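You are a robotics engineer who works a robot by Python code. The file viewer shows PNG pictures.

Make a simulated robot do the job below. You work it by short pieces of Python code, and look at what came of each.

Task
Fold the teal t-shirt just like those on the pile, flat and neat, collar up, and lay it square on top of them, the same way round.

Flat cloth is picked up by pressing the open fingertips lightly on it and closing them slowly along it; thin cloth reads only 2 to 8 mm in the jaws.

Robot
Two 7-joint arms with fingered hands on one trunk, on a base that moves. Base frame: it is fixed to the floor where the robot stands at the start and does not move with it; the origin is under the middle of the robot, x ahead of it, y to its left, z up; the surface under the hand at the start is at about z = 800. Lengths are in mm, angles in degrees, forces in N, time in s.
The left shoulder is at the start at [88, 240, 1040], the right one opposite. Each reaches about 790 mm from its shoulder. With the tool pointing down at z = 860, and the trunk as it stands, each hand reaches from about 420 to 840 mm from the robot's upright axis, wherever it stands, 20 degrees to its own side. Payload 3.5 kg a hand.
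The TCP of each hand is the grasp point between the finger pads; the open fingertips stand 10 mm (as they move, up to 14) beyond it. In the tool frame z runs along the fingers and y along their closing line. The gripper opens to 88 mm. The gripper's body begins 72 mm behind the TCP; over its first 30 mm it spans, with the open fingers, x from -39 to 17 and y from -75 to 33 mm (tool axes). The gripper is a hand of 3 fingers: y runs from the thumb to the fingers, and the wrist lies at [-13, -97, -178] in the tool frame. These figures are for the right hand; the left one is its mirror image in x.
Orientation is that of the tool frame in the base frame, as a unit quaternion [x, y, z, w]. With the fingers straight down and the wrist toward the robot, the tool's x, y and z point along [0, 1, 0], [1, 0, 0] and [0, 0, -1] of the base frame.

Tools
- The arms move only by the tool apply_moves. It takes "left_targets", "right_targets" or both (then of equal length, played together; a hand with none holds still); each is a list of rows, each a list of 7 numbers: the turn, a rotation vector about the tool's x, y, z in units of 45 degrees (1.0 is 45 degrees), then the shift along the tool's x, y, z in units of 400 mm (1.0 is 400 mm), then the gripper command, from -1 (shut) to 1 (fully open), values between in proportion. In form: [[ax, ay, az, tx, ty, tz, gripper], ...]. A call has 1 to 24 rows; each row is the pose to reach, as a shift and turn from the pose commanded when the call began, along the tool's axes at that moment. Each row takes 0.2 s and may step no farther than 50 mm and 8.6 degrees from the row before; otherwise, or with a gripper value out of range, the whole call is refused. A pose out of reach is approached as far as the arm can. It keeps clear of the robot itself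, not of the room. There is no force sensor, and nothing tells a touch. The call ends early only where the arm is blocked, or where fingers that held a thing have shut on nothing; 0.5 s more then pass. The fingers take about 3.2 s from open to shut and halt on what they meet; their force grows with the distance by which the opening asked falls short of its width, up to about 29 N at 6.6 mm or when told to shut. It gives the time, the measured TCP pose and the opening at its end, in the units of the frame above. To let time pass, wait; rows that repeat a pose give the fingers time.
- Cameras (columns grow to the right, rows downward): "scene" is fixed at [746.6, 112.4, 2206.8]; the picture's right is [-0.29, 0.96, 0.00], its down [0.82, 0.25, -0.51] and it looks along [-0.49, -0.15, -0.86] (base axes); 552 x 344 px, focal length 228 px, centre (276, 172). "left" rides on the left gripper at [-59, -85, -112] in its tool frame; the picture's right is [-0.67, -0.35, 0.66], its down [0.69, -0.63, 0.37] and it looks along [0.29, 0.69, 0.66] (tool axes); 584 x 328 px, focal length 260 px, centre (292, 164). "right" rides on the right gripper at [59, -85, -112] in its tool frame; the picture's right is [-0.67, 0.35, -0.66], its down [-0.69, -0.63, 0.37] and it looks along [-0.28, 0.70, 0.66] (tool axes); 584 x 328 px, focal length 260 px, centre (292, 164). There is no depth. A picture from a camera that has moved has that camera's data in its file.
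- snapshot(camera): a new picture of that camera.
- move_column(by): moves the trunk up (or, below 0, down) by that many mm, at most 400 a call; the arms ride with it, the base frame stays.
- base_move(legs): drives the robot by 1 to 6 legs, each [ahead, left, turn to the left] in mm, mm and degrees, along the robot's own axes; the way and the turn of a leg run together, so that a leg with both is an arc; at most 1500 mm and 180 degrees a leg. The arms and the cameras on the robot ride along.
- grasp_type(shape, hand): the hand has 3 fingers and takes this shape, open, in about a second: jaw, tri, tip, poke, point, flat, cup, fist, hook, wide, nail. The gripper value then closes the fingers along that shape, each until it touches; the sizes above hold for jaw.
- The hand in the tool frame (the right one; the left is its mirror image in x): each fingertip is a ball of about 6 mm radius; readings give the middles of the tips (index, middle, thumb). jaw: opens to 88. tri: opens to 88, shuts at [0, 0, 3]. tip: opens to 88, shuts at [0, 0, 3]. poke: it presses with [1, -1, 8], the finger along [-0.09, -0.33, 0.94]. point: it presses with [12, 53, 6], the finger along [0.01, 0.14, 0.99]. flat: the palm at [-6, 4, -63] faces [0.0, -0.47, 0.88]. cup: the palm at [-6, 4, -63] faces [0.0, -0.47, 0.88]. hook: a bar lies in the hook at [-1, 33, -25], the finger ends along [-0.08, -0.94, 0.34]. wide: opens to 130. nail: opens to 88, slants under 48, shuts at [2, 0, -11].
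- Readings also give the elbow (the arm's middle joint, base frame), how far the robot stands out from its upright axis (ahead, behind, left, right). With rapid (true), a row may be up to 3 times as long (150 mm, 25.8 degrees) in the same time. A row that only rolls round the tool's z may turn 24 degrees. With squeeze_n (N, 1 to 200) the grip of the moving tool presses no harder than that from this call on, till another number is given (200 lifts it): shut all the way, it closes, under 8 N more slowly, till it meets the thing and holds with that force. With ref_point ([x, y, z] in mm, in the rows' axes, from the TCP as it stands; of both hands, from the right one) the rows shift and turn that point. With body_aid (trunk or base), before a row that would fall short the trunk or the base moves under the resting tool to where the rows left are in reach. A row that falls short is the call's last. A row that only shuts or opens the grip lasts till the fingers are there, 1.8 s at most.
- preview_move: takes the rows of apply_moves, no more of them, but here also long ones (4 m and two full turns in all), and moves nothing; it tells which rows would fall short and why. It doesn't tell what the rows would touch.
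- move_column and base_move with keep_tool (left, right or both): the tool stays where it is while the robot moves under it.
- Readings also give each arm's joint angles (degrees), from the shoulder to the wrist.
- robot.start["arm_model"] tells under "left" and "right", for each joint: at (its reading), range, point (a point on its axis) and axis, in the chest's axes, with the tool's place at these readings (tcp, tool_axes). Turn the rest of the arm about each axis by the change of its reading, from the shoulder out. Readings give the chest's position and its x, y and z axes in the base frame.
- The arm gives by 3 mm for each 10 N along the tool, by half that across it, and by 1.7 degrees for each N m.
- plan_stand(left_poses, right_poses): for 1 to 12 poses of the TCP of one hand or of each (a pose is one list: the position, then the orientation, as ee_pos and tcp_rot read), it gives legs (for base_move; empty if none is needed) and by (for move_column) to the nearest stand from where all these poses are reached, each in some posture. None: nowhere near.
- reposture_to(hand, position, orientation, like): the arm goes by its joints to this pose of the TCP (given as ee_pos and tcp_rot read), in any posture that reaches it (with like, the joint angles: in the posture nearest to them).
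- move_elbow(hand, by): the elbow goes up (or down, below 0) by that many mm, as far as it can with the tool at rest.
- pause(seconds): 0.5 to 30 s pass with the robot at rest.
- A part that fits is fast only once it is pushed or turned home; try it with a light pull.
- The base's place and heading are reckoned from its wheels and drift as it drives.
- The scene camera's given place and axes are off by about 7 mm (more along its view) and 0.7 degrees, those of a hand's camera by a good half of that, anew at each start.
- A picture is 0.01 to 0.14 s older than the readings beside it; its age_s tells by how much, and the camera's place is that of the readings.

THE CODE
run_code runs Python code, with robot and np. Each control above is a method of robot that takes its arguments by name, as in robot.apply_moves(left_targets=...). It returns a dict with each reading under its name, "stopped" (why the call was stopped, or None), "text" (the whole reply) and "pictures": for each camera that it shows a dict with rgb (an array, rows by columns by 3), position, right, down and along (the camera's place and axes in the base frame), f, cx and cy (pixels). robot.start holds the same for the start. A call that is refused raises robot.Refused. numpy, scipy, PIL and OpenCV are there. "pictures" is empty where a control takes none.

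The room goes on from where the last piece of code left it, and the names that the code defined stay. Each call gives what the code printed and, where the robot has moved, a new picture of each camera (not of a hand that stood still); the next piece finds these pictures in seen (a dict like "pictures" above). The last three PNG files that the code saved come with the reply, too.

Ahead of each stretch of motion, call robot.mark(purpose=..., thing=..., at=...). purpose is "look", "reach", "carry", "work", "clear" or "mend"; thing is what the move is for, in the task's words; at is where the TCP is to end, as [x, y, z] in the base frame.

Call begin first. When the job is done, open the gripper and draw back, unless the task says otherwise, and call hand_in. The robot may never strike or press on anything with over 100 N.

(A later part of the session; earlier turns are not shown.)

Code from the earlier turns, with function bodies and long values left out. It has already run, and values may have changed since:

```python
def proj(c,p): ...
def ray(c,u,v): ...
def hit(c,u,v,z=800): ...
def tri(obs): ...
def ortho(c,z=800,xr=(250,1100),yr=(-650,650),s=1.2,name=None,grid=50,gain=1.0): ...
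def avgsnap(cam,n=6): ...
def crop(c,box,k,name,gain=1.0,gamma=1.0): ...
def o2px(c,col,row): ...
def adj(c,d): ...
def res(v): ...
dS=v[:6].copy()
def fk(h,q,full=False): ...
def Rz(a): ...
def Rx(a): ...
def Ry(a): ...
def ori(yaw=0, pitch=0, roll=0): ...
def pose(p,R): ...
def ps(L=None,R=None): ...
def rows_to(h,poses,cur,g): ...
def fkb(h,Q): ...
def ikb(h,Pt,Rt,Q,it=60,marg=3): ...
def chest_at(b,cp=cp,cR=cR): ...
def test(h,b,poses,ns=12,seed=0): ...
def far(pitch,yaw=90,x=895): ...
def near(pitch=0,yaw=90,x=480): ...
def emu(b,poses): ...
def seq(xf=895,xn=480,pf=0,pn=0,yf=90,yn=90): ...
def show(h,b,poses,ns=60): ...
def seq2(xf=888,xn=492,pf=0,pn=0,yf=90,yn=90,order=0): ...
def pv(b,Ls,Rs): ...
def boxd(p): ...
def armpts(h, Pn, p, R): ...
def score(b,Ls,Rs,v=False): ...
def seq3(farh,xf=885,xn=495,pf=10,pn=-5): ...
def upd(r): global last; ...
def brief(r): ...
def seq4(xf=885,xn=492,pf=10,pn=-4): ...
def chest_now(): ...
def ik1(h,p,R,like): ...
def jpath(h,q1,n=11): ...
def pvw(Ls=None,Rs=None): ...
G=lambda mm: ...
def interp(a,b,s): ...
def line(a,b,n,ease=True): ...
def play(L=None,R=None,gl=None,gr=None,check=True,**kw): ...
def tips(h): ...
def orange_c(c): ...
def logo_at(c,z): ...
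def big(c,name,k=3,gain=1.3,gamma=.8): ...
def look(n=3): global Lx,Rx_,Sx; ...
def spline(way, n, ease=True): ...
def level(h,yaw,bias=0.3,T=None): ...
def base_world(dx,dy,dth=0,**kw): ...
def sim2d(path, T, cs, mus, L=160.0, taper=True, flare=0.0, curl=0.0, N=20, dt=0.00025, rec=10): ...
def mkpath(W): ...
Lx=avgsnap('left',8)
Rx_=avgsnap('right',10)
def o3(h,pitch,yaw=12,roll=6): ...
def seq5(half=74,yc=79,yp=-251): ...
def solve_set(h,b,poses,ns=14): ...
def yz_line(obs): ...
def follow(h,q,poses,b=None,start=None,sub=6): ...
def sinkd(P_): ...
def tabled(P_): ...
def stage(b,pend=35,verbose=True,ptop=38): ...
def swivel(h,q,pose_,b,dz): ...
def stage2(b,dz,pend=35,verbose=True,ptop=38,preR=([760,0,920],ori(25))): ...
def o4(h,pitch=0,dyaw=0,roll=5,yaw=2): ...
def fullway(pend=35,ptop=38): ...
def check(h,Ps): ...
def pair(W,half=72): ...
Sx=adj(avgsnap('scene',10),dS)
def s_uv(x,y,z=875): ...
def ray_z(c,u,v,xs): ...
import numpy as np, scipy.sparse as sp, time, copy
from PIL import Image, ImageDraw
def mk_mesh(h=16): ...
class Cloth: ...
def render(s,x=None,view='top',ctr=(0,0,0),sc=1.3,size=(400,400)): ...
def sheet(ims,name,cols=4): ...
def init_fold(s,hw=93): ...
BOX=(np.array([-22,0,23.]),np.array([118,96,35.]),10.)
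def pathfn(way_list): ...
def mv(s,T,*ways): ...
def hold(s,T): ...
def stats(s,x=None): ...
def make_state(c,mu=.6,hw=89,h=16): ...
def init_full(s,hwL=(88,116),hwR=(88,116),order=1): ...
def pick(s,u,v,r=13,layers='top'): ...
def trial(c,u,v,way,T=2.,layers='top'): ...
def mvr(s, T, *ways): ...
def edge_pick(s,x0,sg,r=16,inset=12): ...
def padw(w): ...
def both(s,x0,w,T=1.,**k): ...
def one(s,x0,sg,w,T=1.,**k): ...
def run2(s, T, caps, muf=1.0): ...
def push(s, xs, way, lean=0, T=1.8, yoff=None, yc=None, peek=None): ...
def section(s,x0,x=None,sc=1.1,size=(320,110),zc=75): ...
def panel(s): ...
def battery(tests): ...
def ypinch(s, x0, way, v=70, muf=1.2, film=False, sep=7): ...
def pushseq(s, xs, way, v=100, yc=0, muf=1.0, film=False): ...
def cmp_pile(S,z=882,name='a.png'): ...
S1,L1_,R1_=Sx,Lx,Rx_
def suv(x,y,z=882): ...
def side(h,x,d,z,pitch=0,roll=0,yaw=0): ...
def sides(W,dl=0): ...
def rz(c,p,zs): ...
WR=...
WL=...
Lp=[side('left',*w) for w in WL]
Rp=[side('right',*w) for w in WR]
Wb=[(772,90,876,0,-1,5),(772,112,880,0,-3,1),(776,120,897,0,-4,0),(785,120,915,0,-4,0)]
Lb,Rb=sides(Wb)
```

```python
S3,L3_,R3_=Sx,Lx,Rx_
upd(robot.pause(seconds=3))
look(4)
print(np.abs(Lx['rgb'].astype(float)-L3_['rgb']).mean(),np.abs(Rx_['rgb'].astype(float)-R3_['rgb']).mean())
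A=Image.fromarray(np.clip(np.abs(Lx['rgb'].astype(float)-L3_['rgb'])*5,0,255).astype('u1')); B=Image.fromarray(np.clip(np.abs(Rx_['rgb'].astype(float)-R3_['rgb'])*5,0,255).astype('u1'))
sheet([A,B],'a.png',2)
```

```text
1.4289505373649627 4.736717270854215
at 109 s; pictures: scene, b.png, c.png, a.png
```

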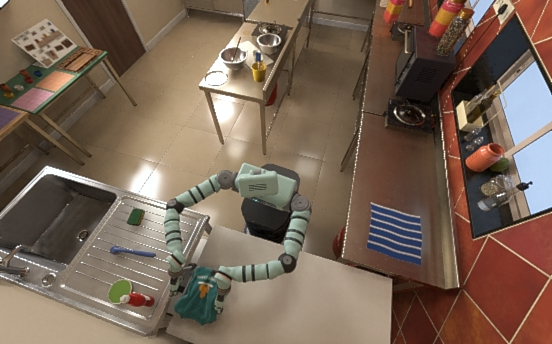

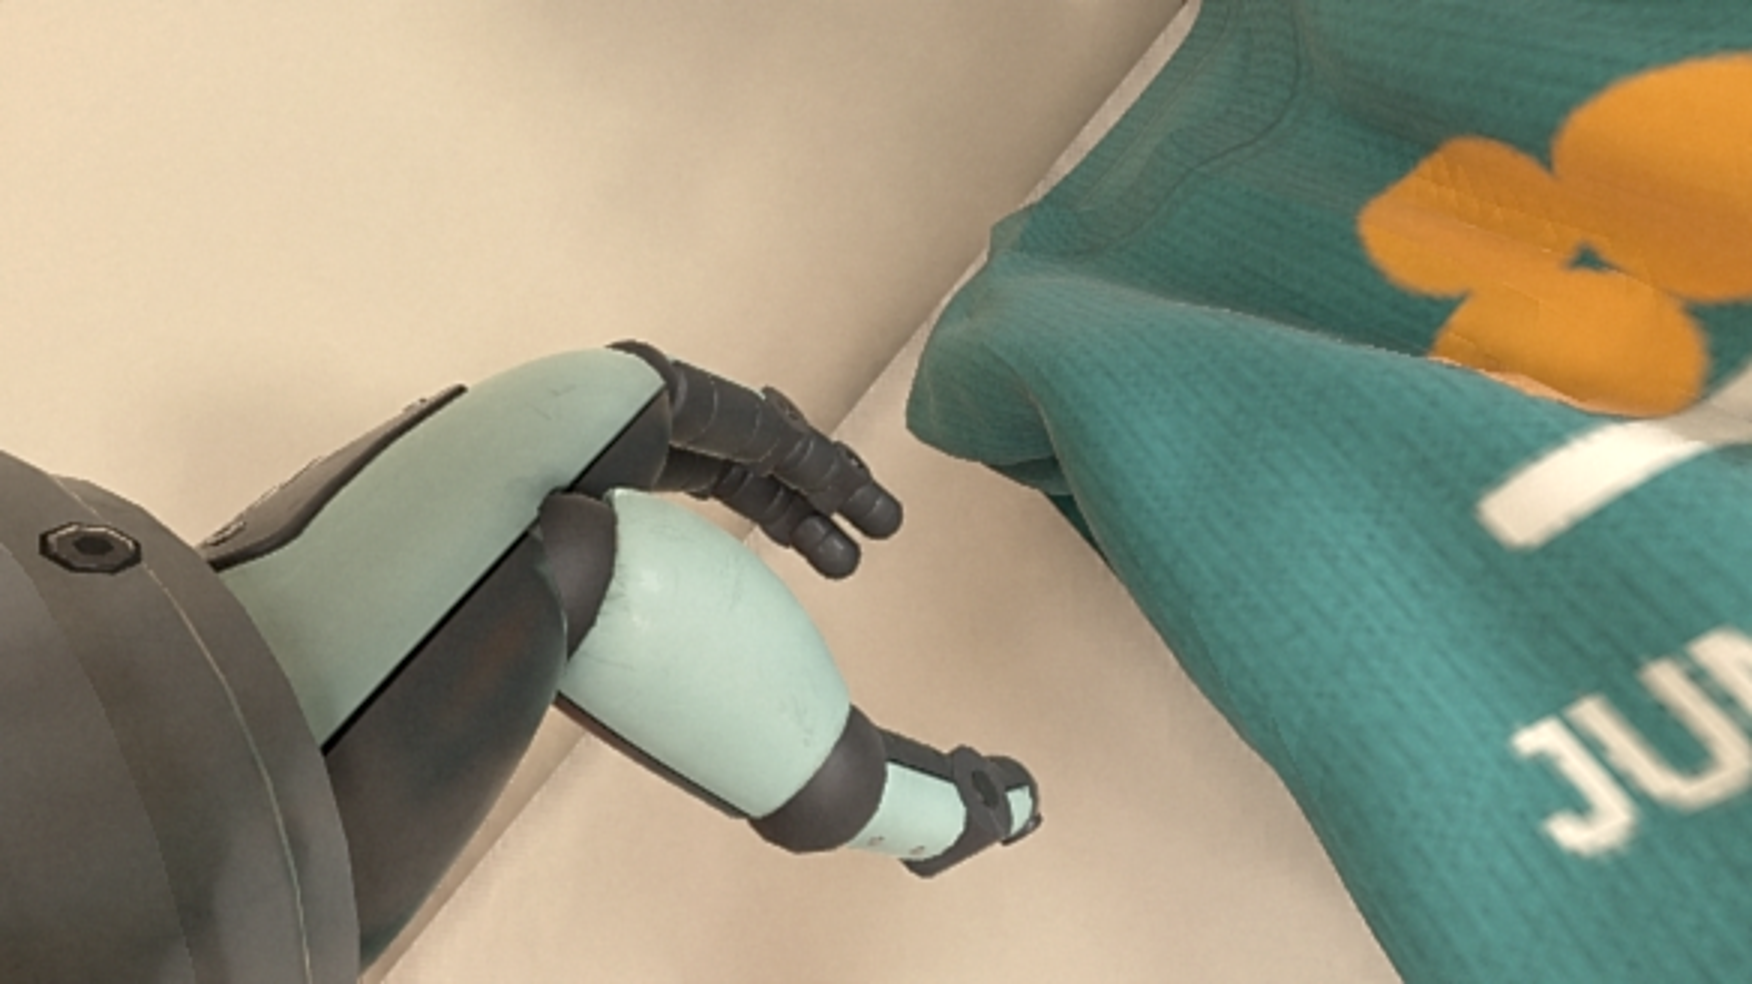

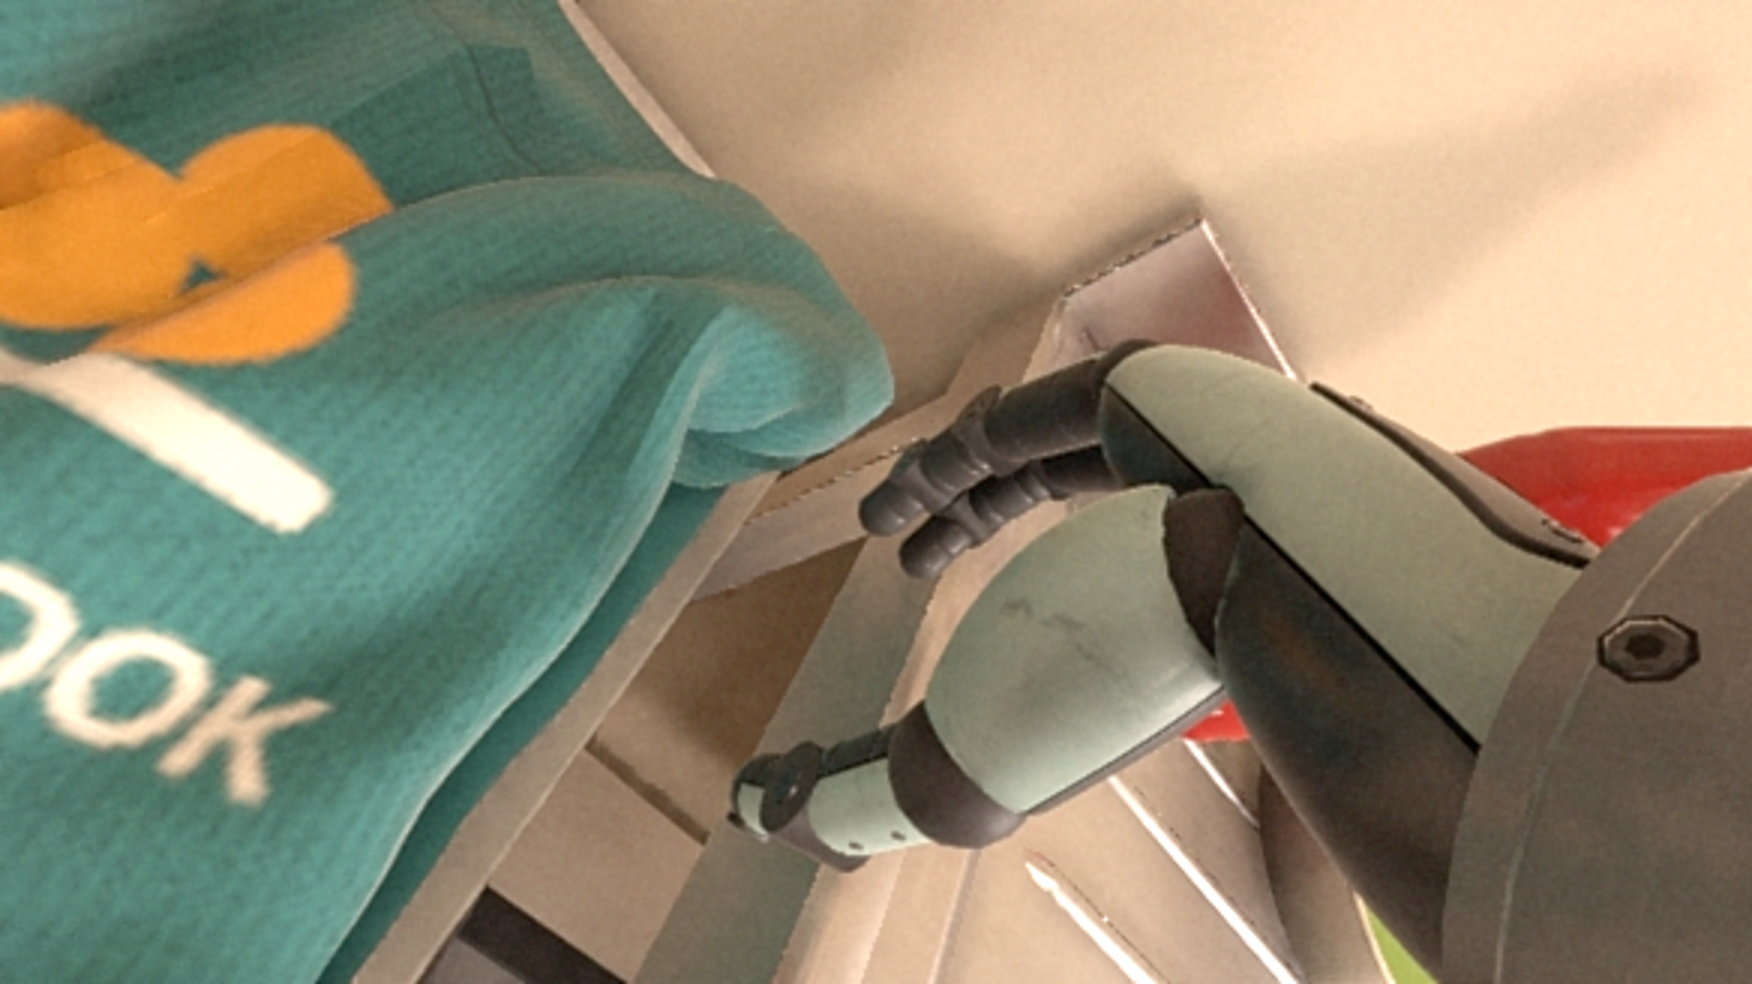

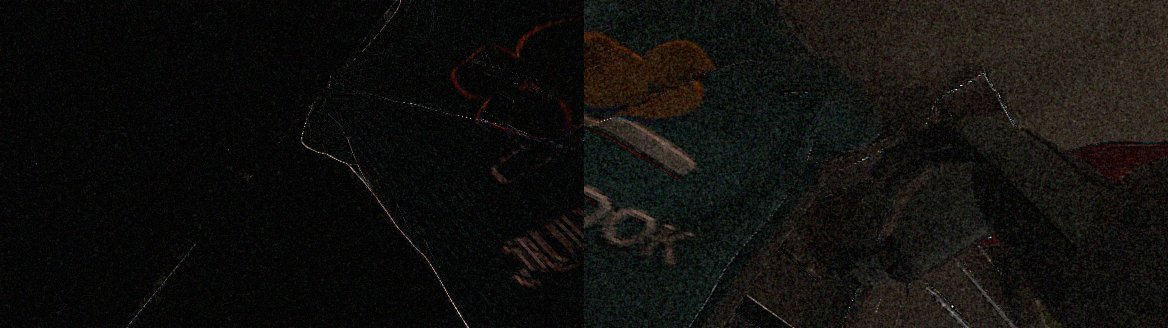

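```python
S3,L3_,R3_=adj(avgsnap('scene',8),dS),Lx,Rx_; Sx=S3
def t3(*o):
    p,e=tri([(c,u/3,v/3) if c is not None else suv(u,v) for c,u,v in o]); return p.round(),np.round(e,1)
print('barL',t3((Lx,1500,525),(None,738,-212)))
print('barR',t3((Rx_,312,512),(None,743,-296)))
print('hole',t3((Lx,1588,257),(Rx_,203,273),(None,764,-249)))
print('K',t3((Rx_,328,707),(None,724,-314)))
print('L shoulder',t3((Lx,908,425),(None,866,-138)))
print('R shoulder',t3((Rx_,892,395),(None,872,-362)))
print('R notch',t3((Rx_,690,430),(None,810,-322)))
def ry(c,p,ys):
    d=ray(c,p[0]/3,p[1]/3); return [(c['position']+d*(y-c['position'][1])/d[1]).round() for y in ys]
print(Lx['position'],Rx_['position'])
def rx(c,p,xs):
    d=ray(c,p[0]/3,p[1]/3); return [(c['position']+d*(x-c['position'][0])/d[0]).round() for x in xs]
print('L ridge',rx(Lx,(1550,400),(745,755,765)),rx(Lx,(1200,308),(780,800,820)))
print('R ridge',rx(Rx_,(100,345),(745,755,765)),rx(Rx_,(500,182),(790,810,830)))
ortho(S3,z=890,xr=(620,960),yr=(-400,-100),s=3.2,name='a.png',gain=1.7)
```

```text
barL (array([ 739., -210.,  899.]), array([2.1, 2.1]))
barR (array([ 744., -292.,  899.]), array([1.8, 1.8]))
hole (array([ 767., -252.,  881.]), array([0.6, 3.5, 3.9]))
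K (array([ 726., -311.,  897.]), array([2.9, 2.9]))
L shoulder (array([ 867., -141.,  876.]), array([1.7, 1.7]))
R shoulder (array([ 871., -359.,  895.]), array([1.1, 1.1]))
R notch (array([ 810., -322.,  891.]), array([3.1, 3.1]))
[ 700.6 -197.5 1022.6] [ 700.3 -304.2 1024. ]
L ridge [array([ 745., -226.,  907.]), array([ 755., -232.,  881.]), array([ 765., -238.,  854.])] [array([ 780., -209.,  925.]), array([ 800., -211.,  900.]), array([ 820., -214.,  875.])]
R ridge [array([ 745., -263.,  899.]), array([ 755., -254.,  871.]), array([ 765., -244.,  843.])] [array([ 790., -275.,  925.]), array([ 810., -268.,  902.]), array([ 830., -261.,  880.])]
at 109 s; pictures: a.png
```

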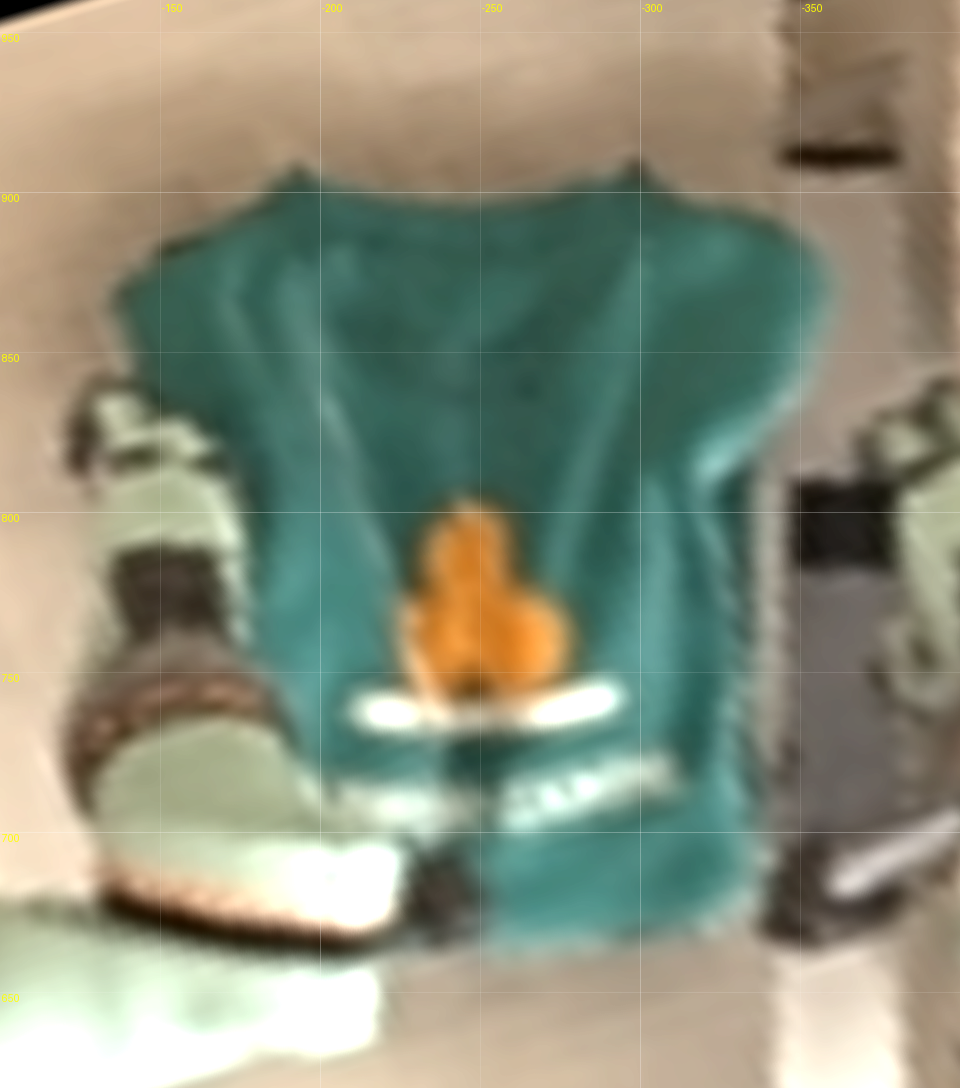

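```python
class Cloth2(Cloth):
    def __init__(s,ky=.02,shear=.25,**k):
        super().__init__(**k); U,T=s.U,s.T; s.ky=ky; s.cmp=shear
        cr=lambda a,b:a[...,0]*b[...,1]-a[...,1]*b[...,0]; ar=abs(cr(U[T[:,1]]-U[T[:,0]],U[T[:,2]]-U[T[:,0]]))/2; d={}
        for t,(a,b,c_) in enumerate(T):
            for i,j,k_ in((a,b,c_),(b,c_,a),(c_,a,b)): d.setdefault((min(i,j),max(i,j)),[]).append((k_,t))
        cot=lambda a,b:(a@b)/abs(cr(a,b)); R=[];C=[];V=[];r=0;tt=[];sc=[]
        for (i,j),o in d.items():
            if len(o)<2: continue
            (k_,t1),(l,t2)=o; e0=U[j]-U[i];c01=cot(e0,U[k_]-U[i]);c02=cot(e0,U[l]-U[i]);c03=cot(-e0,U[k_]-U[j]);c04=cot(-e0,U[l]-U[j]); A=ar[t1]+ar[t2]
            V+=list(np.array([c03+c04,c01+c02,-c01-c03,-c02-c04])/np.sqrt(A)); R+=[r]*4;C+=[i,j,k_,l];r+=1;tt.append((t1,t2));sc.append(np.sqrt(A))
        s.K=sp.csr_matrix((V,(R,C)),shape=(r,s.n)); s.KT=s.K.T.tocsr(); s.tt=np.array(tt); s.hs=np.array(sc); s.p=np.zeros(r)
        z=.5*U[:,1]**2; s.kb=ar.sum()/((s.K@z)**2).sum()*9810*k['c']**3
        nt=len(T); s.SA=sp.vstack([sp.eye(s.n),abs(s.D)*.5,sp.csr_matrix((np.full(3*nt,1/3),(np.repeat(np.arange(nt),3),T.ravel())),shape=(nt,s.n))]).tocsr()
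        s.plastic=True
    def snap(s): return (s.x.copy(),s.v.copy(),s.p.copy())
    def load(s,st): s.x=st[0].copy(); s.v=st[1].copy(); s.p=st[2].copy(); s.pins=[]
    def run(s,T,fn=None,caps=None,muf=1.):
        dt=s.dt; ns=int(T/dt); m=s.m[:,None]; m0=np.median(s.m); kc=m0*.03/dt**2; dot=lambda a,b:np.einsum('ij,ij->i',a,b); ii=[]
        for it in range(ns):
            if it%30==0: s.broad()
            if it%3==0:
                X=s.x[s.T]; N=np.cross(X[:,1]-X[:,0],X[:,2]-X[:,0]); N/=np.sqrt(dot(N,N))[:,None]; nh=N[s.tt[:,0]]+N[s.tt[:,1]]; nh/=np.sqrt(dot(nh,nh))[:,None]+1e-9
                if s.plastic: q=dot(s.K@s.x,nh); y=s.ky*s.hs; s.p=np.clip(s.p,q-y,q+y)
                fp=s.KT@(nh*s.p[:,None])*s.kb
            if it%6==0:
                s.narrow()
                if caps:
                    A,B,r=caps(it/ns); A2,B2,_=caps(min(1,(it+6)/ns)); Vc=(A2-A)/(6*dt)
                    P=s.SA@s.x; ii=[];nn=[];oo=[];vv=[]
                    for a,b,rr,vc in zip(A,B,r,Vc):
                        k0=np.where(((P>np.minimum(a,b)-rr-5)&(P<np.maximum(a,b)+rr+5)).all(1))[0]; Pk=P[k0]
                        d=b-a; t=np.clip((Pk-a)@d/(d@d),0,1); q=a+t[:,None]*d; e=Pk-q; l=np.sqrt(dot(e,e)); k=np.where(l<rr+s.th/2+2)[0]
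                        n_=e[k]/l[k,None]; ii.append(k0[k]); nn.append(n_); oo.append(dot(q[k],n_)+rr+s.th/2); vv.append(np.tile(vc,(len(k),1)))
                    ii=np.concatenate(ii); FN=np.vstack(nn); FO=np.concatenate(oo); FV=np.vstack(vv); FC=s.SA[ii]; FCT=FC.T.tocsr(); fvn=dot(FV,FN)
            x,v=s.x,s.v
            e=s.D@x; l=np.sqrt(dot(e,e)); e/=l[:,None]; st=l-s.L
            f=fp-(s.DT@(e*(s.ks*(np.where(st>0,st,s.cmp*st)+.6*dt*dot(s.D@v,e)))[:,None]))-s.Q@(x+v*.002)
            f[:,2]-=9810*s.w; f-=s.drag*m*v
            if len(s.N):
                pen=s.th-dot(s.C@x,s.N); rv=s.C@v; vn=dot(rv,s.N)
                fn_=np.maximum(kc*(pen-1.5*dt*vn),0)*(pen>0); vt=rv-vn[:,None]*s.N; sp_=np.sqrt(dot(vt,vt))+1e-9
                f+=s.CT@(s.N*fn_[:,None]-vt*np.minimum(s.mu*fn_/sp_,.09*m0/dt)[:,None])
            if len(ii):
                pen=FO+fvn*dt*(it%6)-dot(FC@x,FN); rv=FC@v-FV; vn=dot(rv,FN)
                fn_=np.maximum(kc*(pen-1.5*dt*vn),0)*(pen>0); vt=rv-vn[:,None]*FN; sp_=np.sqrt(dot(vt,vt))+1e-9
                f+=FCT@(FN*fn_[:,None]-vt*np.minimum(muf*fn_/sp_,.09*m0/dt)[:,None])
            v+=dt*f/m
            d,N=s.ground(x); vn=dot(v,N); j=np.maximum(-np.where(d<0,.2*d,d)/dt-vn,0); vt=v-vn[:,None]*N; sp_=np.sqrt(dot(vt,vt))+1e-9
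            v+=N*j[:,None]-vt*np.minimum(s.mug*j/sp_,1)[:,None]
            if fn:
                for (idx,p0),tg in zip(s.pins,fn((it+1)/ns,s)): v[idx]=(tg-x[idx])/dt
            x+=dt*v
OFF=np.array([800,-250,800.])
def hand_caps(h,pose,op):
    p,R=pose; m=1 if h=='right' else -1; g=op/2+6.5; A=[];B=[]
    k=1-min(op,88)/88
    for x0,x1,sg in((5,7.5,1),(-9,-11,1),(0,0,-1)):
        A.append((m*x0,sg*g,2.7)); B.append((m*x1,sg*(g*.85+20*k+3),-45))
    return (np.array(A)@R.T+p-OFF),(np.array(B)@R.T+p-OFF)
def hands_sim(s,Ls,Rs,op,T=.2,muf=1.,cb=None):
    # Ls,Rs: poses incl. the start one; op: opening (mm) per pose or number
    op=np.broadcast_to(op,len(Ls)); K=[]
    for l,r,o in zip(Ls,Rs,op):
        a,b=hand_caps('left',l,o); c,d=hand_caps('right',r,o); K.append((np.vstack([a,c]),np.vstack([b,d])))
    for k0,k1 in zip(K,K[1:]):
        s.run(T,caps=lambda a:(k0[0]+(k1[0]-k0[0])*a,k0[1]+(k1[1]-k0[1])*a,np.full(6,6.5)),muf=muf)
        if cb: cb(s)
def panel(s,xs=(65,10,-50)):
    I=Image.new('RGB',(320,300+100*len(xs))); I.paste(render(s,view='top',ctr=(-20,0,60),sc=1.05,size=(320,300)),(0,0))
    for j,x in enumerate(xs): I.paste(section(s,x,size=(320,100)),(0,300+100*j))
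    return I
def model(c,ky,mu,th=4.5,order=1):
    s=Cloth2(c=c,ky=ky,mu=mu,mug=mu,th=th,shear=.06); init_full(s,(90,118),(90,121),order); s.drag=25; s.plastic=False; s.run(.4); s.plastic=True; s.run(.3); s.drag=3; s.run(.2); return s
ims=[[],[],[]]; t0=time.time(); M={}
for c,ky,mu in((26,.03,.8),(26,.012,.8),(32,.012,.6),(20,.02,1.)):
    s=model(c,ky,mu); a=stats(s); ims[0].append(panel(s)); st0=s.snap()
    hands_sim(s,Lp,Rp,54); ims[1].append(panel(s)); hands_sim(s,Lp[-1:]+Lb,Rp[-1:]+Rb,54); s.run(.3); ims[2].append(panel(s)); print(c,ky,mu,a,'\n   ',stats(s)); M[c,ky,mu]=(s,s.snap(),st0)
sheet(ims[0]+ims[2],'b.png',4); print(time.time()-t0)
```

```text
26 0.03 0.8 x -138..108 y [(96, -95), (100, -108), (109, -111), (112, -118)] W 231 zmax 29 z95 22 
    x -136..111 y [(95, -96), (99, -106), (108, -111), (112, -120)] W 232 zmax 29 z95 22
26 0.012 0.8 x -139..108 y [(96, -95), (100, -107), (109, -110), (111, -117)] W 229 zmax 29 z95 21 
    x -136..111 y [(95, -95), (98, -102), (110, -109), (112, -115)] W 227 zmax 29 z95 21
32 0.012 0.6 x -139..107 y [(95, -95), (104, -107), (109, -111), (113, -118)] W 232 zmax 29 z95 22 
    x -137..115 y [(97, -94), (105, -95), (120, -95), (125, -99)] W 225 zmax 38 z95 24
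20 0.02 1.0 x -139..108 y [(96, -95), (103, -105), (108, -110), (111, -114)] W 225 zmax 30 z95 21 
    x -138..110 y [(94, -95), (99, -105), (108, -109), (110, -114)] W 224 zmax 30 z95 22
47.32289123535156
at 109 s; pictures: b.png
```

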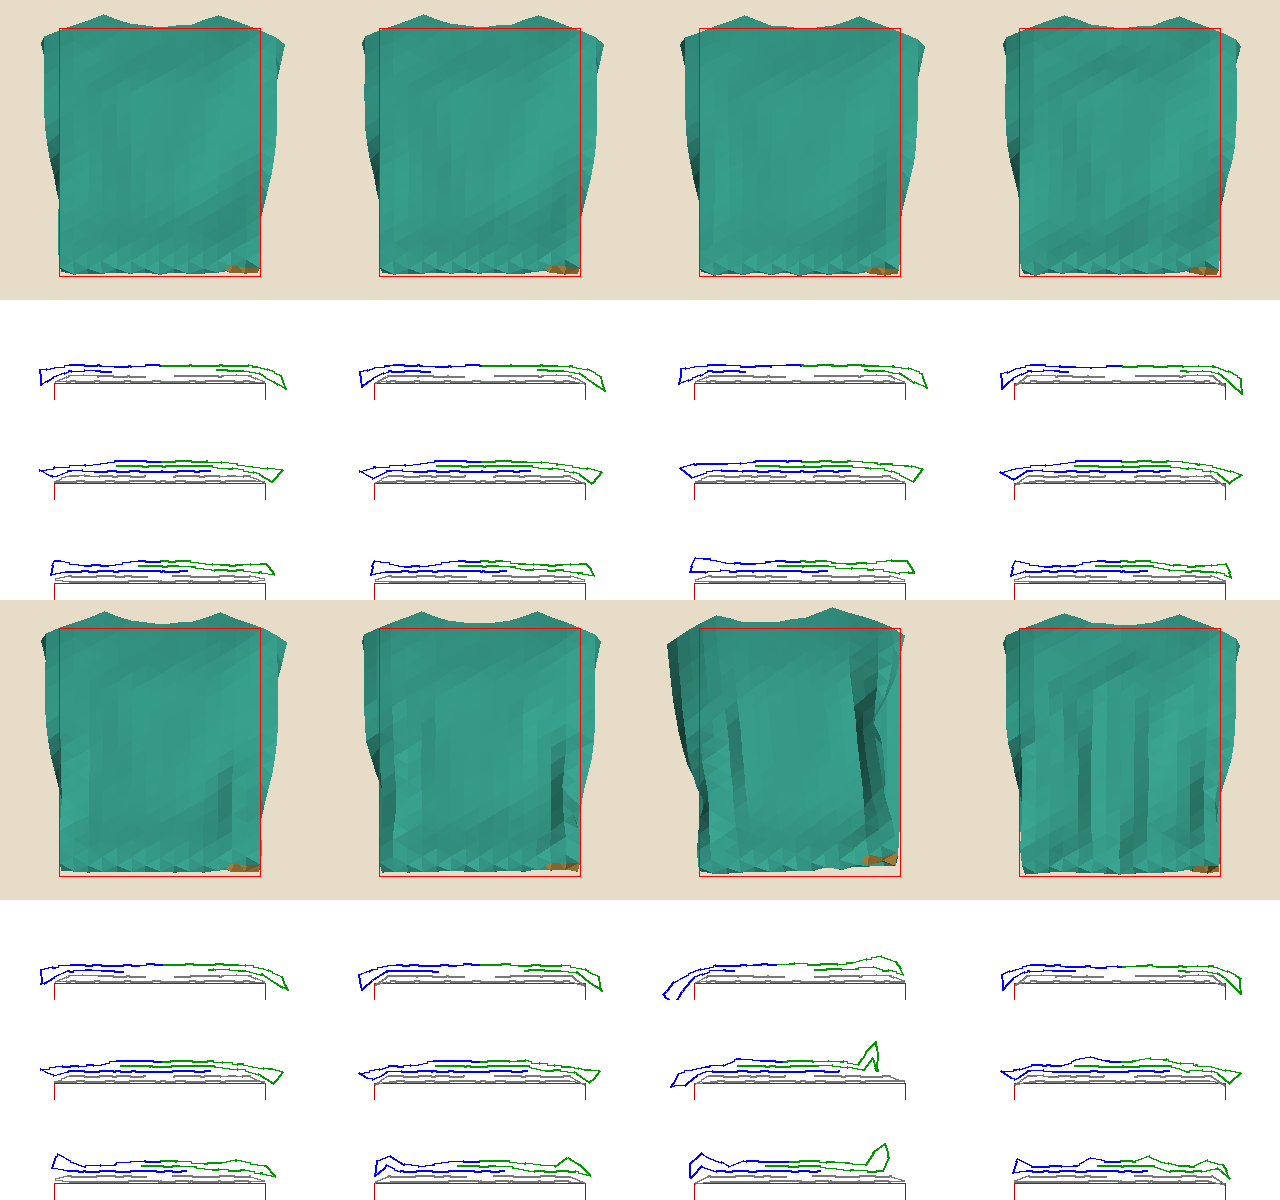

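```python
def remap(k_old,x_old,k_new):
    out=np.zeros((len(k_new),3))
    if len(k_old):
        o=np.argsort(k_old); ks=k_old[o]; j=np.minimum(np.searchsorted(ks,k_new),len(ks)-1); ok=ks[j]==k_new; out[ok]=x_old[o[j[ok]]]
    return out
class Cloth3(Cloth2):
    def snap(s): return (s.x.copy(),s.v.copy(),s.p.copy(),s.keys.copy(),s.xi.copy())
    def load(s,st): s.x,s.v,s.p,s.keys,s.xi=[a.copy() for a in st]; s.pins=[]
    def narrow(s):
        P=(s.S@s.x); X=s.x[s.T]; a=X[:,0];e1=X[:,1]-a;e2=X[:,2]-a; N=np.cross(e1,e2); A2=(N*N).sum(1)[:,None]
        g1=np.cross(e2,N)/A2; g2=np.cross(N,e1)/A2; N=N/np.sqrt(A2)
        i,t=s.ci,s.ct; r=P[i]-a[t]; b1=np.einsum('ij,ij->i',r,g1[t]); b2=np.einsum('ij,ij->i',r,g2[t]); b0=1-b1-b2
        k=np.minimum(np.minimum(b0,b1),b2)>-.08
        i,t,r=i[k],t[k],r[k]; b=np.c_[b0[k],b1[k],b2[k]]; d=np.einsum('ij,ij->i',r,N[t])
        k=abs(d)<s.th+1.2; i,t,b,d=i[k],t[k],b[k],d[k]; m=len(i)
        Cm=s.S[i]-sp.csr_matrix((b.ravel(),(np.repeat(np.arange(m),3),s.T[t].ravel())),shape=(m,s.n))
        s.C=Cm.tocsr(); s.CT=Cm.T.tocsr(); s.N=N[t]*np.sign(d)[:,None]
        kn=i.astype(np.int64)*10000+t; s.xi=remap(s.keys,getattr(s,'xi',None),kn); s.keys=kn
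    def run(s,T,fn=None,caps=None,muf=1.):
        dt=s.dt; ns=int(T/dt); m=s.m[:,None]; m0=np.median(s.m); kc=m0*.03/dt**2; dot=lambda a,b:np.einsum('ij,ij->i',a,b); ii=[]; fk=np.zeros(0,np.int64); fxi=None; fp=0
        def con(pen,rv,N,xi,mu):
            vn=dot(rv,N); fn_=np.maximum(kc*(pen-1.5*dt*vn),0)*(pen>0); vt=rv-vn[:,None]*N
            xi+=vt*dt; xi-=dot(xi,N)[:,None]*N; ft=kc*(xi+vt*1.5*dt); l=np.sqrt(dot(ft,ft))+1e-9; ft*=np.minimum(1,mu*fn_/l)[:,None]
            xi*=np.minimum(1,mu*fn_/(kc*np.sqrt(dot(xi,xi))+1e-9))[:,None]
            return N*fn_[:,None]-ft
        for it in range(ns):
            if it%30==0: s.broad()
            if s.ky<1 and it%3==0:
                X=s.x[s.T]; N=np.cross(X[:,1]-X[:,0],X[:,2]-X[:,0]); N/=np.sqrt(dot(N,N))[:,None]; nh=N[s.tt[:,0]]+N[s.tt[:,1]]; nh/=np.sqrt(dot(nh,nh))[:,None]+1e-9
                if s.plastic: q=dot(s.K@s.x,nh); y=s.ky*s.hs; s.p=np.clip(s.p,q-y,q+y)
                fp=s.KT@(nh*s.p[:,None])*s.kb
            if it%6==0:
                s.narrow()
                if caps:
                    A,B,r=caps(it/ns); A2,B2,_=caps(min(1,(it+6)/ns)); Vc=(A2-A)/(6*dt)
                    P=s.SA@s.x; ii=[];nn=[];oo=[];vv=[];kk=[]
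                    for j,(a,b,rr,vc) in enumerate(zip(A,B,r,Vc)):
                        k0=np.where(((P>np.minimum(a,b)-rr-5)&(P<np.maximum(a,b)+rr+5)).all(1))[0]; Pk=P[k0]
                        d=b-a; t=np.clip((Pk-a)@d/(d@d),0,1); q=a+t[:,None]*d; e=Pk-q; l=np.sqrt(dot(e,e)); k=np.where(l<rr+s.th/2+2)[0]
                        n_=e[k]/l[k,None]; ii.append(k0[k]); kk.append(k0[k]*100+j); nn.append(n_); oo.append(dot(q[k],n_)+rr+s.th/2); vv.append(np.tile(vc,(len(k),1)))
                    ii=np.concatenate(ii); FN=np.vstack(nn); FO=np.concatenate(oo); FV=np.vstack(vv); FC=s.SA[ii]; FCT=FC.T.tocsr(); fvn=dot(FV,FN)
                    kk=np.concatenate(kk); fxi=remap(fk,fxi,kk); fk=kk
            x,v=s.x,s.v
            e=s.D@x; l=np.sqrt(dot(e,e)); e/=l[:,None]; st=l-s.L
            f=fp-(s.DT@(e*(s.ks*(np.where(st>0,st,s.cmp*st)+.6*dt*dot(s.D@v,e)))[:,None]))-s.Q@(x+v*.002)
            f[:,2]-=9810*s.w; f-=s.drag*m*v
            if len(s.N): f+=s.CT@con(s.th-dot(s.C@x,s.N),s.C@v,s.N,s.xi,s.mu)
            if len(ii): f+=FCT@con(FO+fvn*dt*(it%6)-dot(FC@x,FN),FC@v-FV,FN,fxi,muf)
            v+=dt*f/m
            d,N=s.ground(x); vn=dot(v,N); j=np.maximum(-np.where(d<0,.2*d,d)/dt-vn,0); vt=v-vn[:,None]*N; sp_=np.sqrt(dot(vt,vt))+1e-9
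            v+=N*j[:,None]-vt*np.minimum(s.mug*j/sp_,1)[:,None]
            if fn:
                for (idx,p0),tg in zip(s.pins,fn((it+1)/ns,s)): v[idx]=(tg-x[idx])/dt
            x+=dt*v
def model(c,ky,mu,th=4.5,order=1,dz=4):
    s=Cloth3(c=c,ky=ky,mu=.05,mug=mu,th=th,shear=.06); init_full(s,(91,118),(91,121),order); s.x[:,2]+=dz; s.box=(BOX[0]+[0,0,dz],BOX[1],BOX[2])
    s.drag=25; s.plastic=False; s.run(.3); s.mu=mu; s.run(.2); s.plastic=True; s.run(.1); s.drag=3; s.run(.15); return s
ims=[[],[],[]]; t0=time.time(); M={}
for c,ky,mu in((28,9,.7),(28,9,1.2),(35,.04,.8),(35,9,1.2)):
    s=model(c,ky,mu); a=stats(s); ims[0].append(panel(s)); st0=s.snap()
    hands_sim(s,Lp,Rp,54); ims[1].append(panel(s)); hands_sim(s,Lp[-1:]+Lb,Rp[-1:]+Rb,54); s.run(.3); ims[2].append(panel(s)); print(c,ky,mu,a,'\n   ',stats(s)); M[c,ky,mu]=(s,s.snap(),st0)
sheet(ims[1]+ims[2],'b.png',4); print(time.time()-t0)
```

```text
28 9 0.7 x -139..106 y [(95, -95), (103, -104), (108, -108), (115, -118)] W 234 zmax 38 z95 32 
    x -131..116 y [(94, -93), (96, -96), (107, -104), (113, -114)] W 228 zmax 39 z95 32
28 9 1.2 x -139..106 y [(95, -95), (103, -104), (108, -108), (115, -118)] W 234 zmax 38 z95 32 
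    x -135..110 y [(96, -94), (97, -98), (107, -106), (110, -113)] W 224 zmax 38 z95 32
35 0.04 0.8 x -138..105 y [(96, -96), (104, -106), (110, -110), (115, -118)] W 234 zmax 38 z95 33 
    x -133..114 y [(98, -93), (99, -91), (111, -92), (120, -109)] W 229 zmax 46 z95 35
35 9 1.2 x -137..105 y [(94, -94), (99, -100), (104, -106), (115, -117)] W 233 zmax 44 z95 39 
    x -134..110 y [(95, -93), (95, -92), (105, -101), (112, -112)] W 225 zmax 44 z95 39
37.604896783828735
at 109 s; pictures: b.png
```

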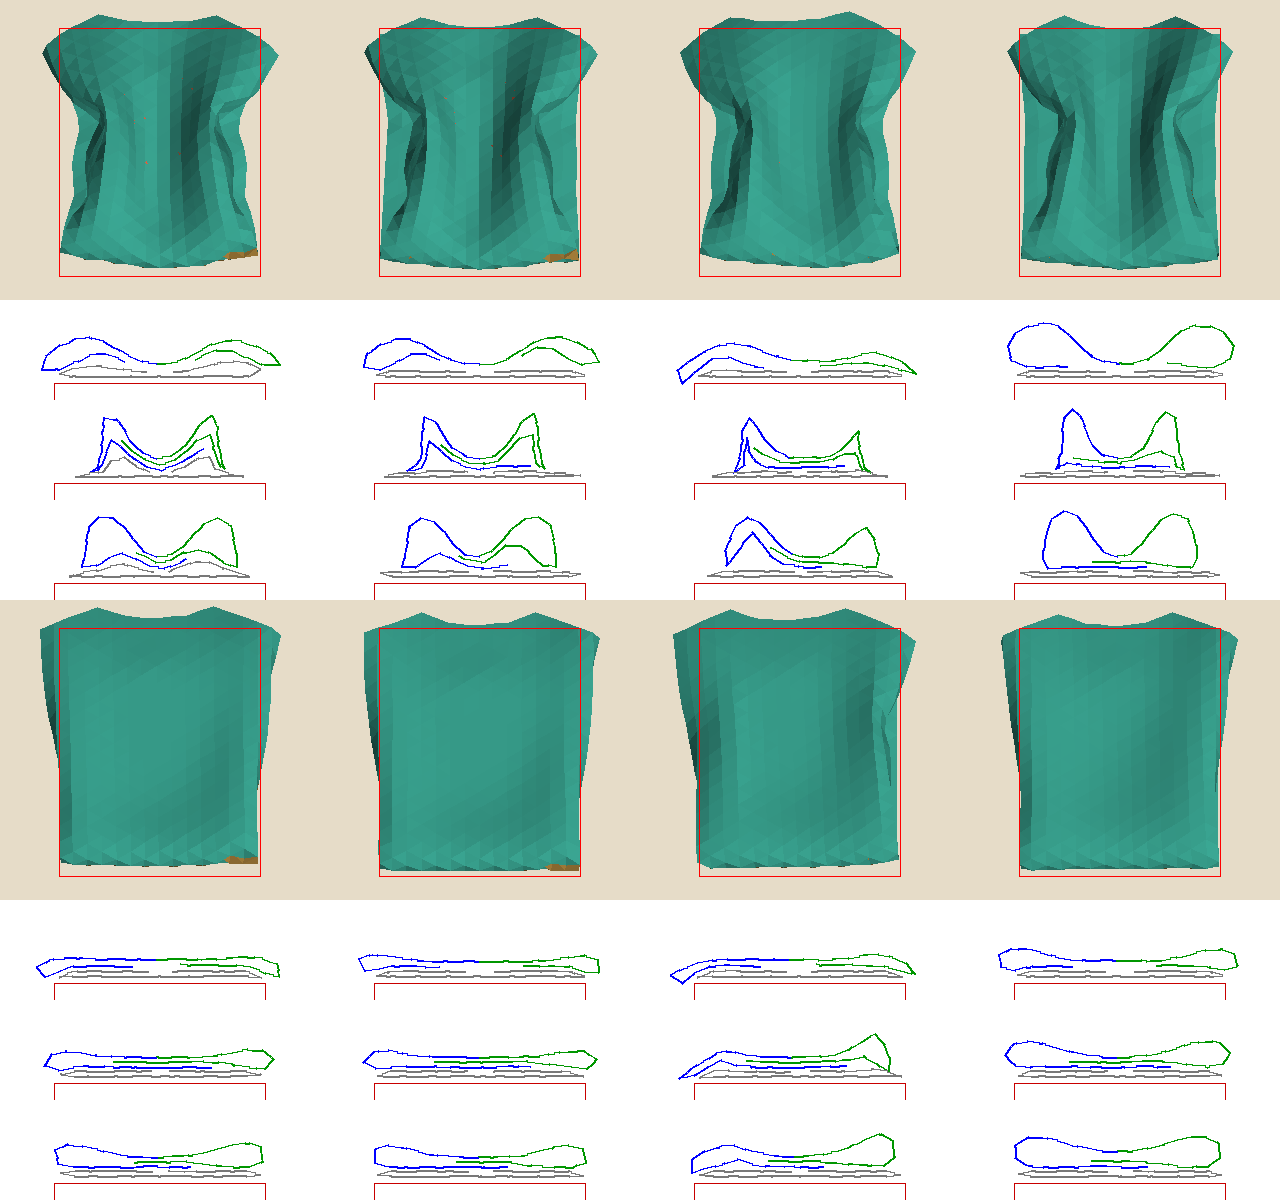

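```python
def widths(s):
    o=[]
    for x0 in(-110,-60,10,40,70):
        k=(abs(s.x[:,0]-x0)<9)&(s.U[:,0]>-145); o.append((int(s.x[k,1].max()),int(s.x[k,1].min())) if k.any() else None)
    return str(o)+' W %d x %d..%d zmax %d z95 %d'%(np.ptp(s.x[:,1]),s.x[:,0].min(),s.x[:,0].max(),s.x[:,2].max()-58,np.percentile(s.x[:,2],95)-58)
ims=[]; t0=time.time(); M={}
for c,ky,mu,dz in((28,.02,1.,7),(35,.012,.8,7),(24,9,1.5,7),(24,.03,1.5,7),(40,.006,.7,7)):
    s=model(c,ky,mu,dz=dz,th=4); st0=s.snap()
    hands_sim(s,Lp,Rp,54); hands_sim(s,Lp[-1:]+Lb,Rp[-1:]+Rb,54); s.run(.3); ims.append(panel(s)); print(c,ky,mu,widths(s)); M[c,ky,mu]=(s,s.snap(),st0)
sheet(ims,'b.png',5); print(time.time()-t0)
```

```text
28 0.02 1.0 [(98, -90), (101, -81), (111, -93), (113, -102), (114, -106)] W 227 x -132..117 zmax 41 z95 29
35 0.012 0.8 [(93, -92), (82, -84), (88, -85), (102, -104), (109, -117)] W 226 x -133..113 zmax 43 z95 34
24 9 1.5 [(97, -93), (100, -94), (112, -89), (114, -105), (115, -103)] W 231 x -135..112 zmax 41 z95 32
24 0.03 1.5 [(97, -92), (97, -88), (108, -97), (112, -100), (113, -107)] W 227 x -136..114 zmax 40 z95 28
40 0.006 0.7 [(93, -93), (82, -82), (86, -85), (102, -102), (109, -103)] W 226 x -131..115 zmax 44 z95 34
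47.305938482284546
at 109 s; pictures: b.png
```

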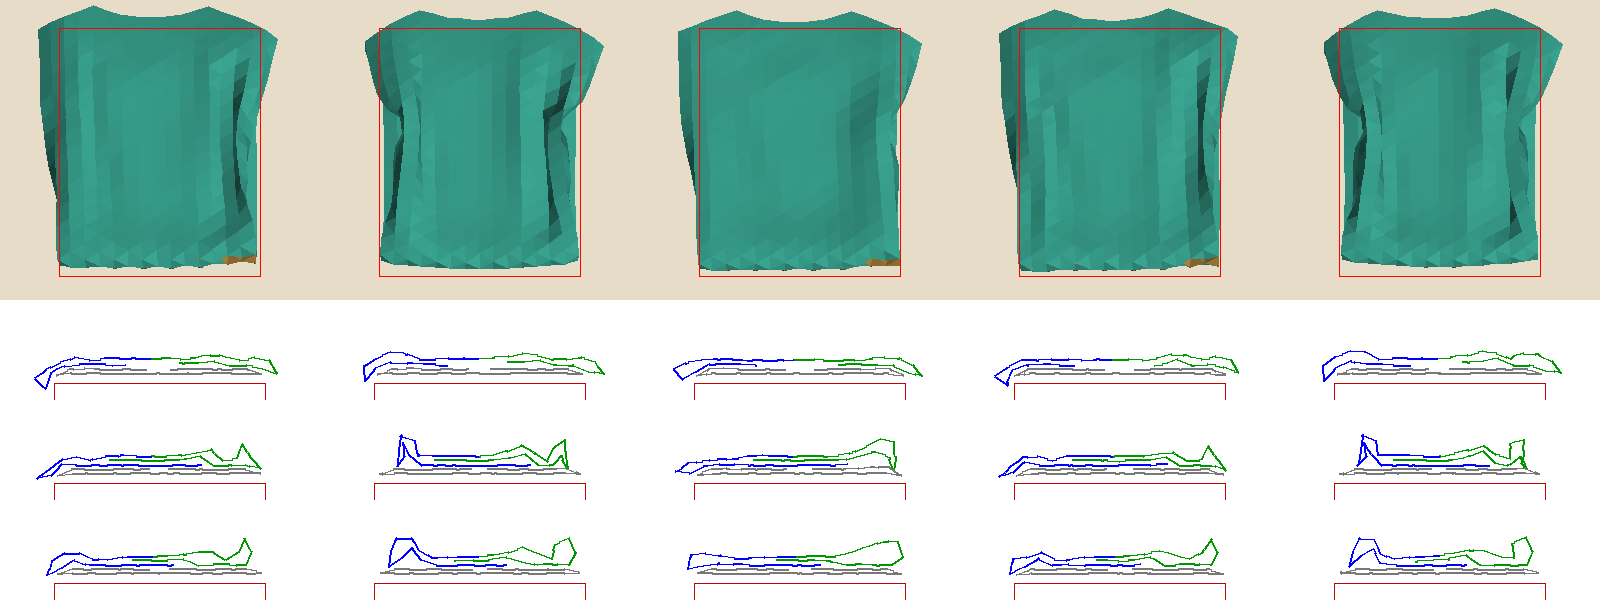

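```python
def model(c,ky,mu,al=1,th=4,order=1,dz=5,mug=None):
    s=Cloth3(c=c,ky=ky,mu=.05,mug=mug or mu,th=th,shear=.06,dt=4e-4); s.kb*=al; init_full(s,(91,118),(91,121),order); s.x[:,2]+=dz; s.box=(BOX[0]+[0,0,dz],BOX[1],BOX[2])
    s.drag=25; s.plastic=False; s.run(.3); s.mu=mu; s.run(.15); s.plastic=True; s.run(.1); s.drag=3; s.run(.1); return s
ims=[]; t0=time.time(); M={}
for c,ky,mu,al in((42,.008,.8,.7),(45,.008,1.,.8),(50,.004,.8,.8),(38,.012,1.3,.6),(50,.008,1.2,.85)):
    s=model(c,ky,mu,al,dz=6); st0=s.snap(); print(widths(s))
    hands_sim(s,Lp,Rp,54); hands_sim(s,Lp[-1:]+Lb,Rp[-1:]+Rb,54); s.run(.2); ims.append(panel(s)); print(c,ky,mu,al,widths(s)); M[c,ky,mu]=(s,s.snap(),st0)
sheet(ims,'b.png',5); print(time.time()-t0)
```

```text
[(95, -95), (97, -97), (107, -108), (108, -109), (108, -118)] W 235 x -139..104 zmax 39 z95 34
42 0.008 0.8 0.7 [(92, -91), (89, -87), (95, -96), (103, -105), (108, -110)] W 227 x -132..115 zmax 46 z95 38
[(95, -95), (97, -98), (107, -108), (107, -110), (108, -119)] W 235 x -139..104 zmax 39 z95 34
45 0.008 1.0 0.8 [(94, -93), (88, -88), (94, -94), (104, -106), (108, -109)] W 233 x -133..113 zmax 48 z95 39
[(94, -95), (97, -97), (106, -109), (108, -110), (107, -120)] W 236 x -138..104 zmax 42 z95 35
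50 0.004 0.8 0.8 [(91, -90), (87, -86), (94, -95), (103, -104), (109, -110)] W 228 x -131..115 zmax 48 z95 40
[(95, -95), (97, -97), (107, -108), (108, -109), (109, -109)] W 234 x -139..105 zmax 38 z95 33
38 0.012 1.3 0.6 [(95, -94), (92, -90), (99, -102), (105, -106), (109, -108)] W 231 x -136..109 zmax 44 z95 38
[(94, -95), (97, -98), (106, -109), (108, -111), (107, -120)] W 236 x -139..105 zmax 41 z95 34
50 0.008 1.2 0.85 [(94, -93), (87, -87), (91, -91), (103, -105), (106, -119)] W 234 x -134..111 zmax 52 z95 42
34.390716791152954
at 109 s; pictures: b.png
```

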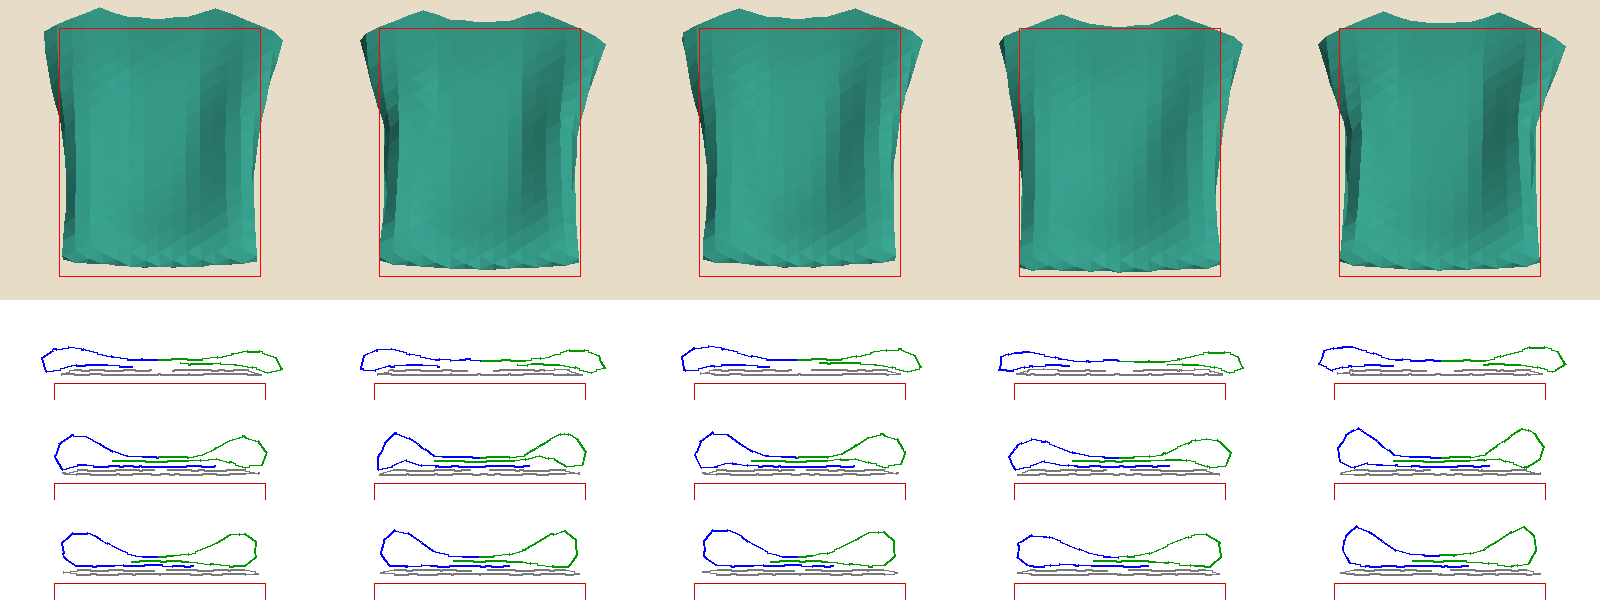

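```python
Lz=avgsnap('left',8); Rz_=avgsnap('right',12)
crop(Rz_,(120,40,320,240),6,'a.png',gain=2.2); crop(Lz,(290,50,470,230),6,'b.png',gain=1.7)
for p in [(675,483),(720,488),(790,465),(640,545),(575,635),(430,795),(320,975),(700,530),(560,700),(350,980)]: print(p,rz(Rx_,p,(850,860,870,880,890)))
```

```text
(675, 483) [array([ 830., -338.]), array([ 822., -336.]), array([ 815., -334.]), array([ 807., -332.]), array([ 800., -330.])]
(720, 488) [array([ 840., -349.]), array([ 832., -346.]), array([ 824., -344.]), array([ 816., -341.]), array([ 808., -339.])]
(790, 465) [array([ 866., -362.]), array([ 857., -359.]), array([ 847., -355.]), array([ 838., -352.]), array([ 828., -349.])]
(640, 545) [array([ 808., -342.]), array([ 802., -340.]), array([ 796., -337.]), array([ 790., -335.]), array([ 783., -333.])]
(575, 635) [array([ 779., -344.]), array([ 775., -341.]), array([ 770., -339.]), array([ 766., -337.]), array([ 761., -335.])]
(430, 795) [array([ 737., -342.]), array([ 735., -339.]), array([ 733., -337.]), array([ 731., -335.]), array([ 729., -333.])]
(320, 975) [array([ 707., -347.]), array([ 706., -344.]), array([ 706., -342.]), array([ 706., -339.]), array([ 705., -337.])]
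(700, 530) [array([ 824., -352.]), array([ 817., -349.]), array([ 810., -346.]), array([ 803., -344.]), array([ 796., -341.])]
(560, 700) [array([ 766., -350.]), array([ 762., -348.]), array([ 758., -345.]), array([ 755., -342.]), array([ 751., -340.])]
(350, 980) [array([ 708., -351.]), array([ 708., -349.]), array([ 707., -346.]), array([ 707., -343.]), array([ 706., -341.])]
at 109 s; pictures: a.png, b.png
```

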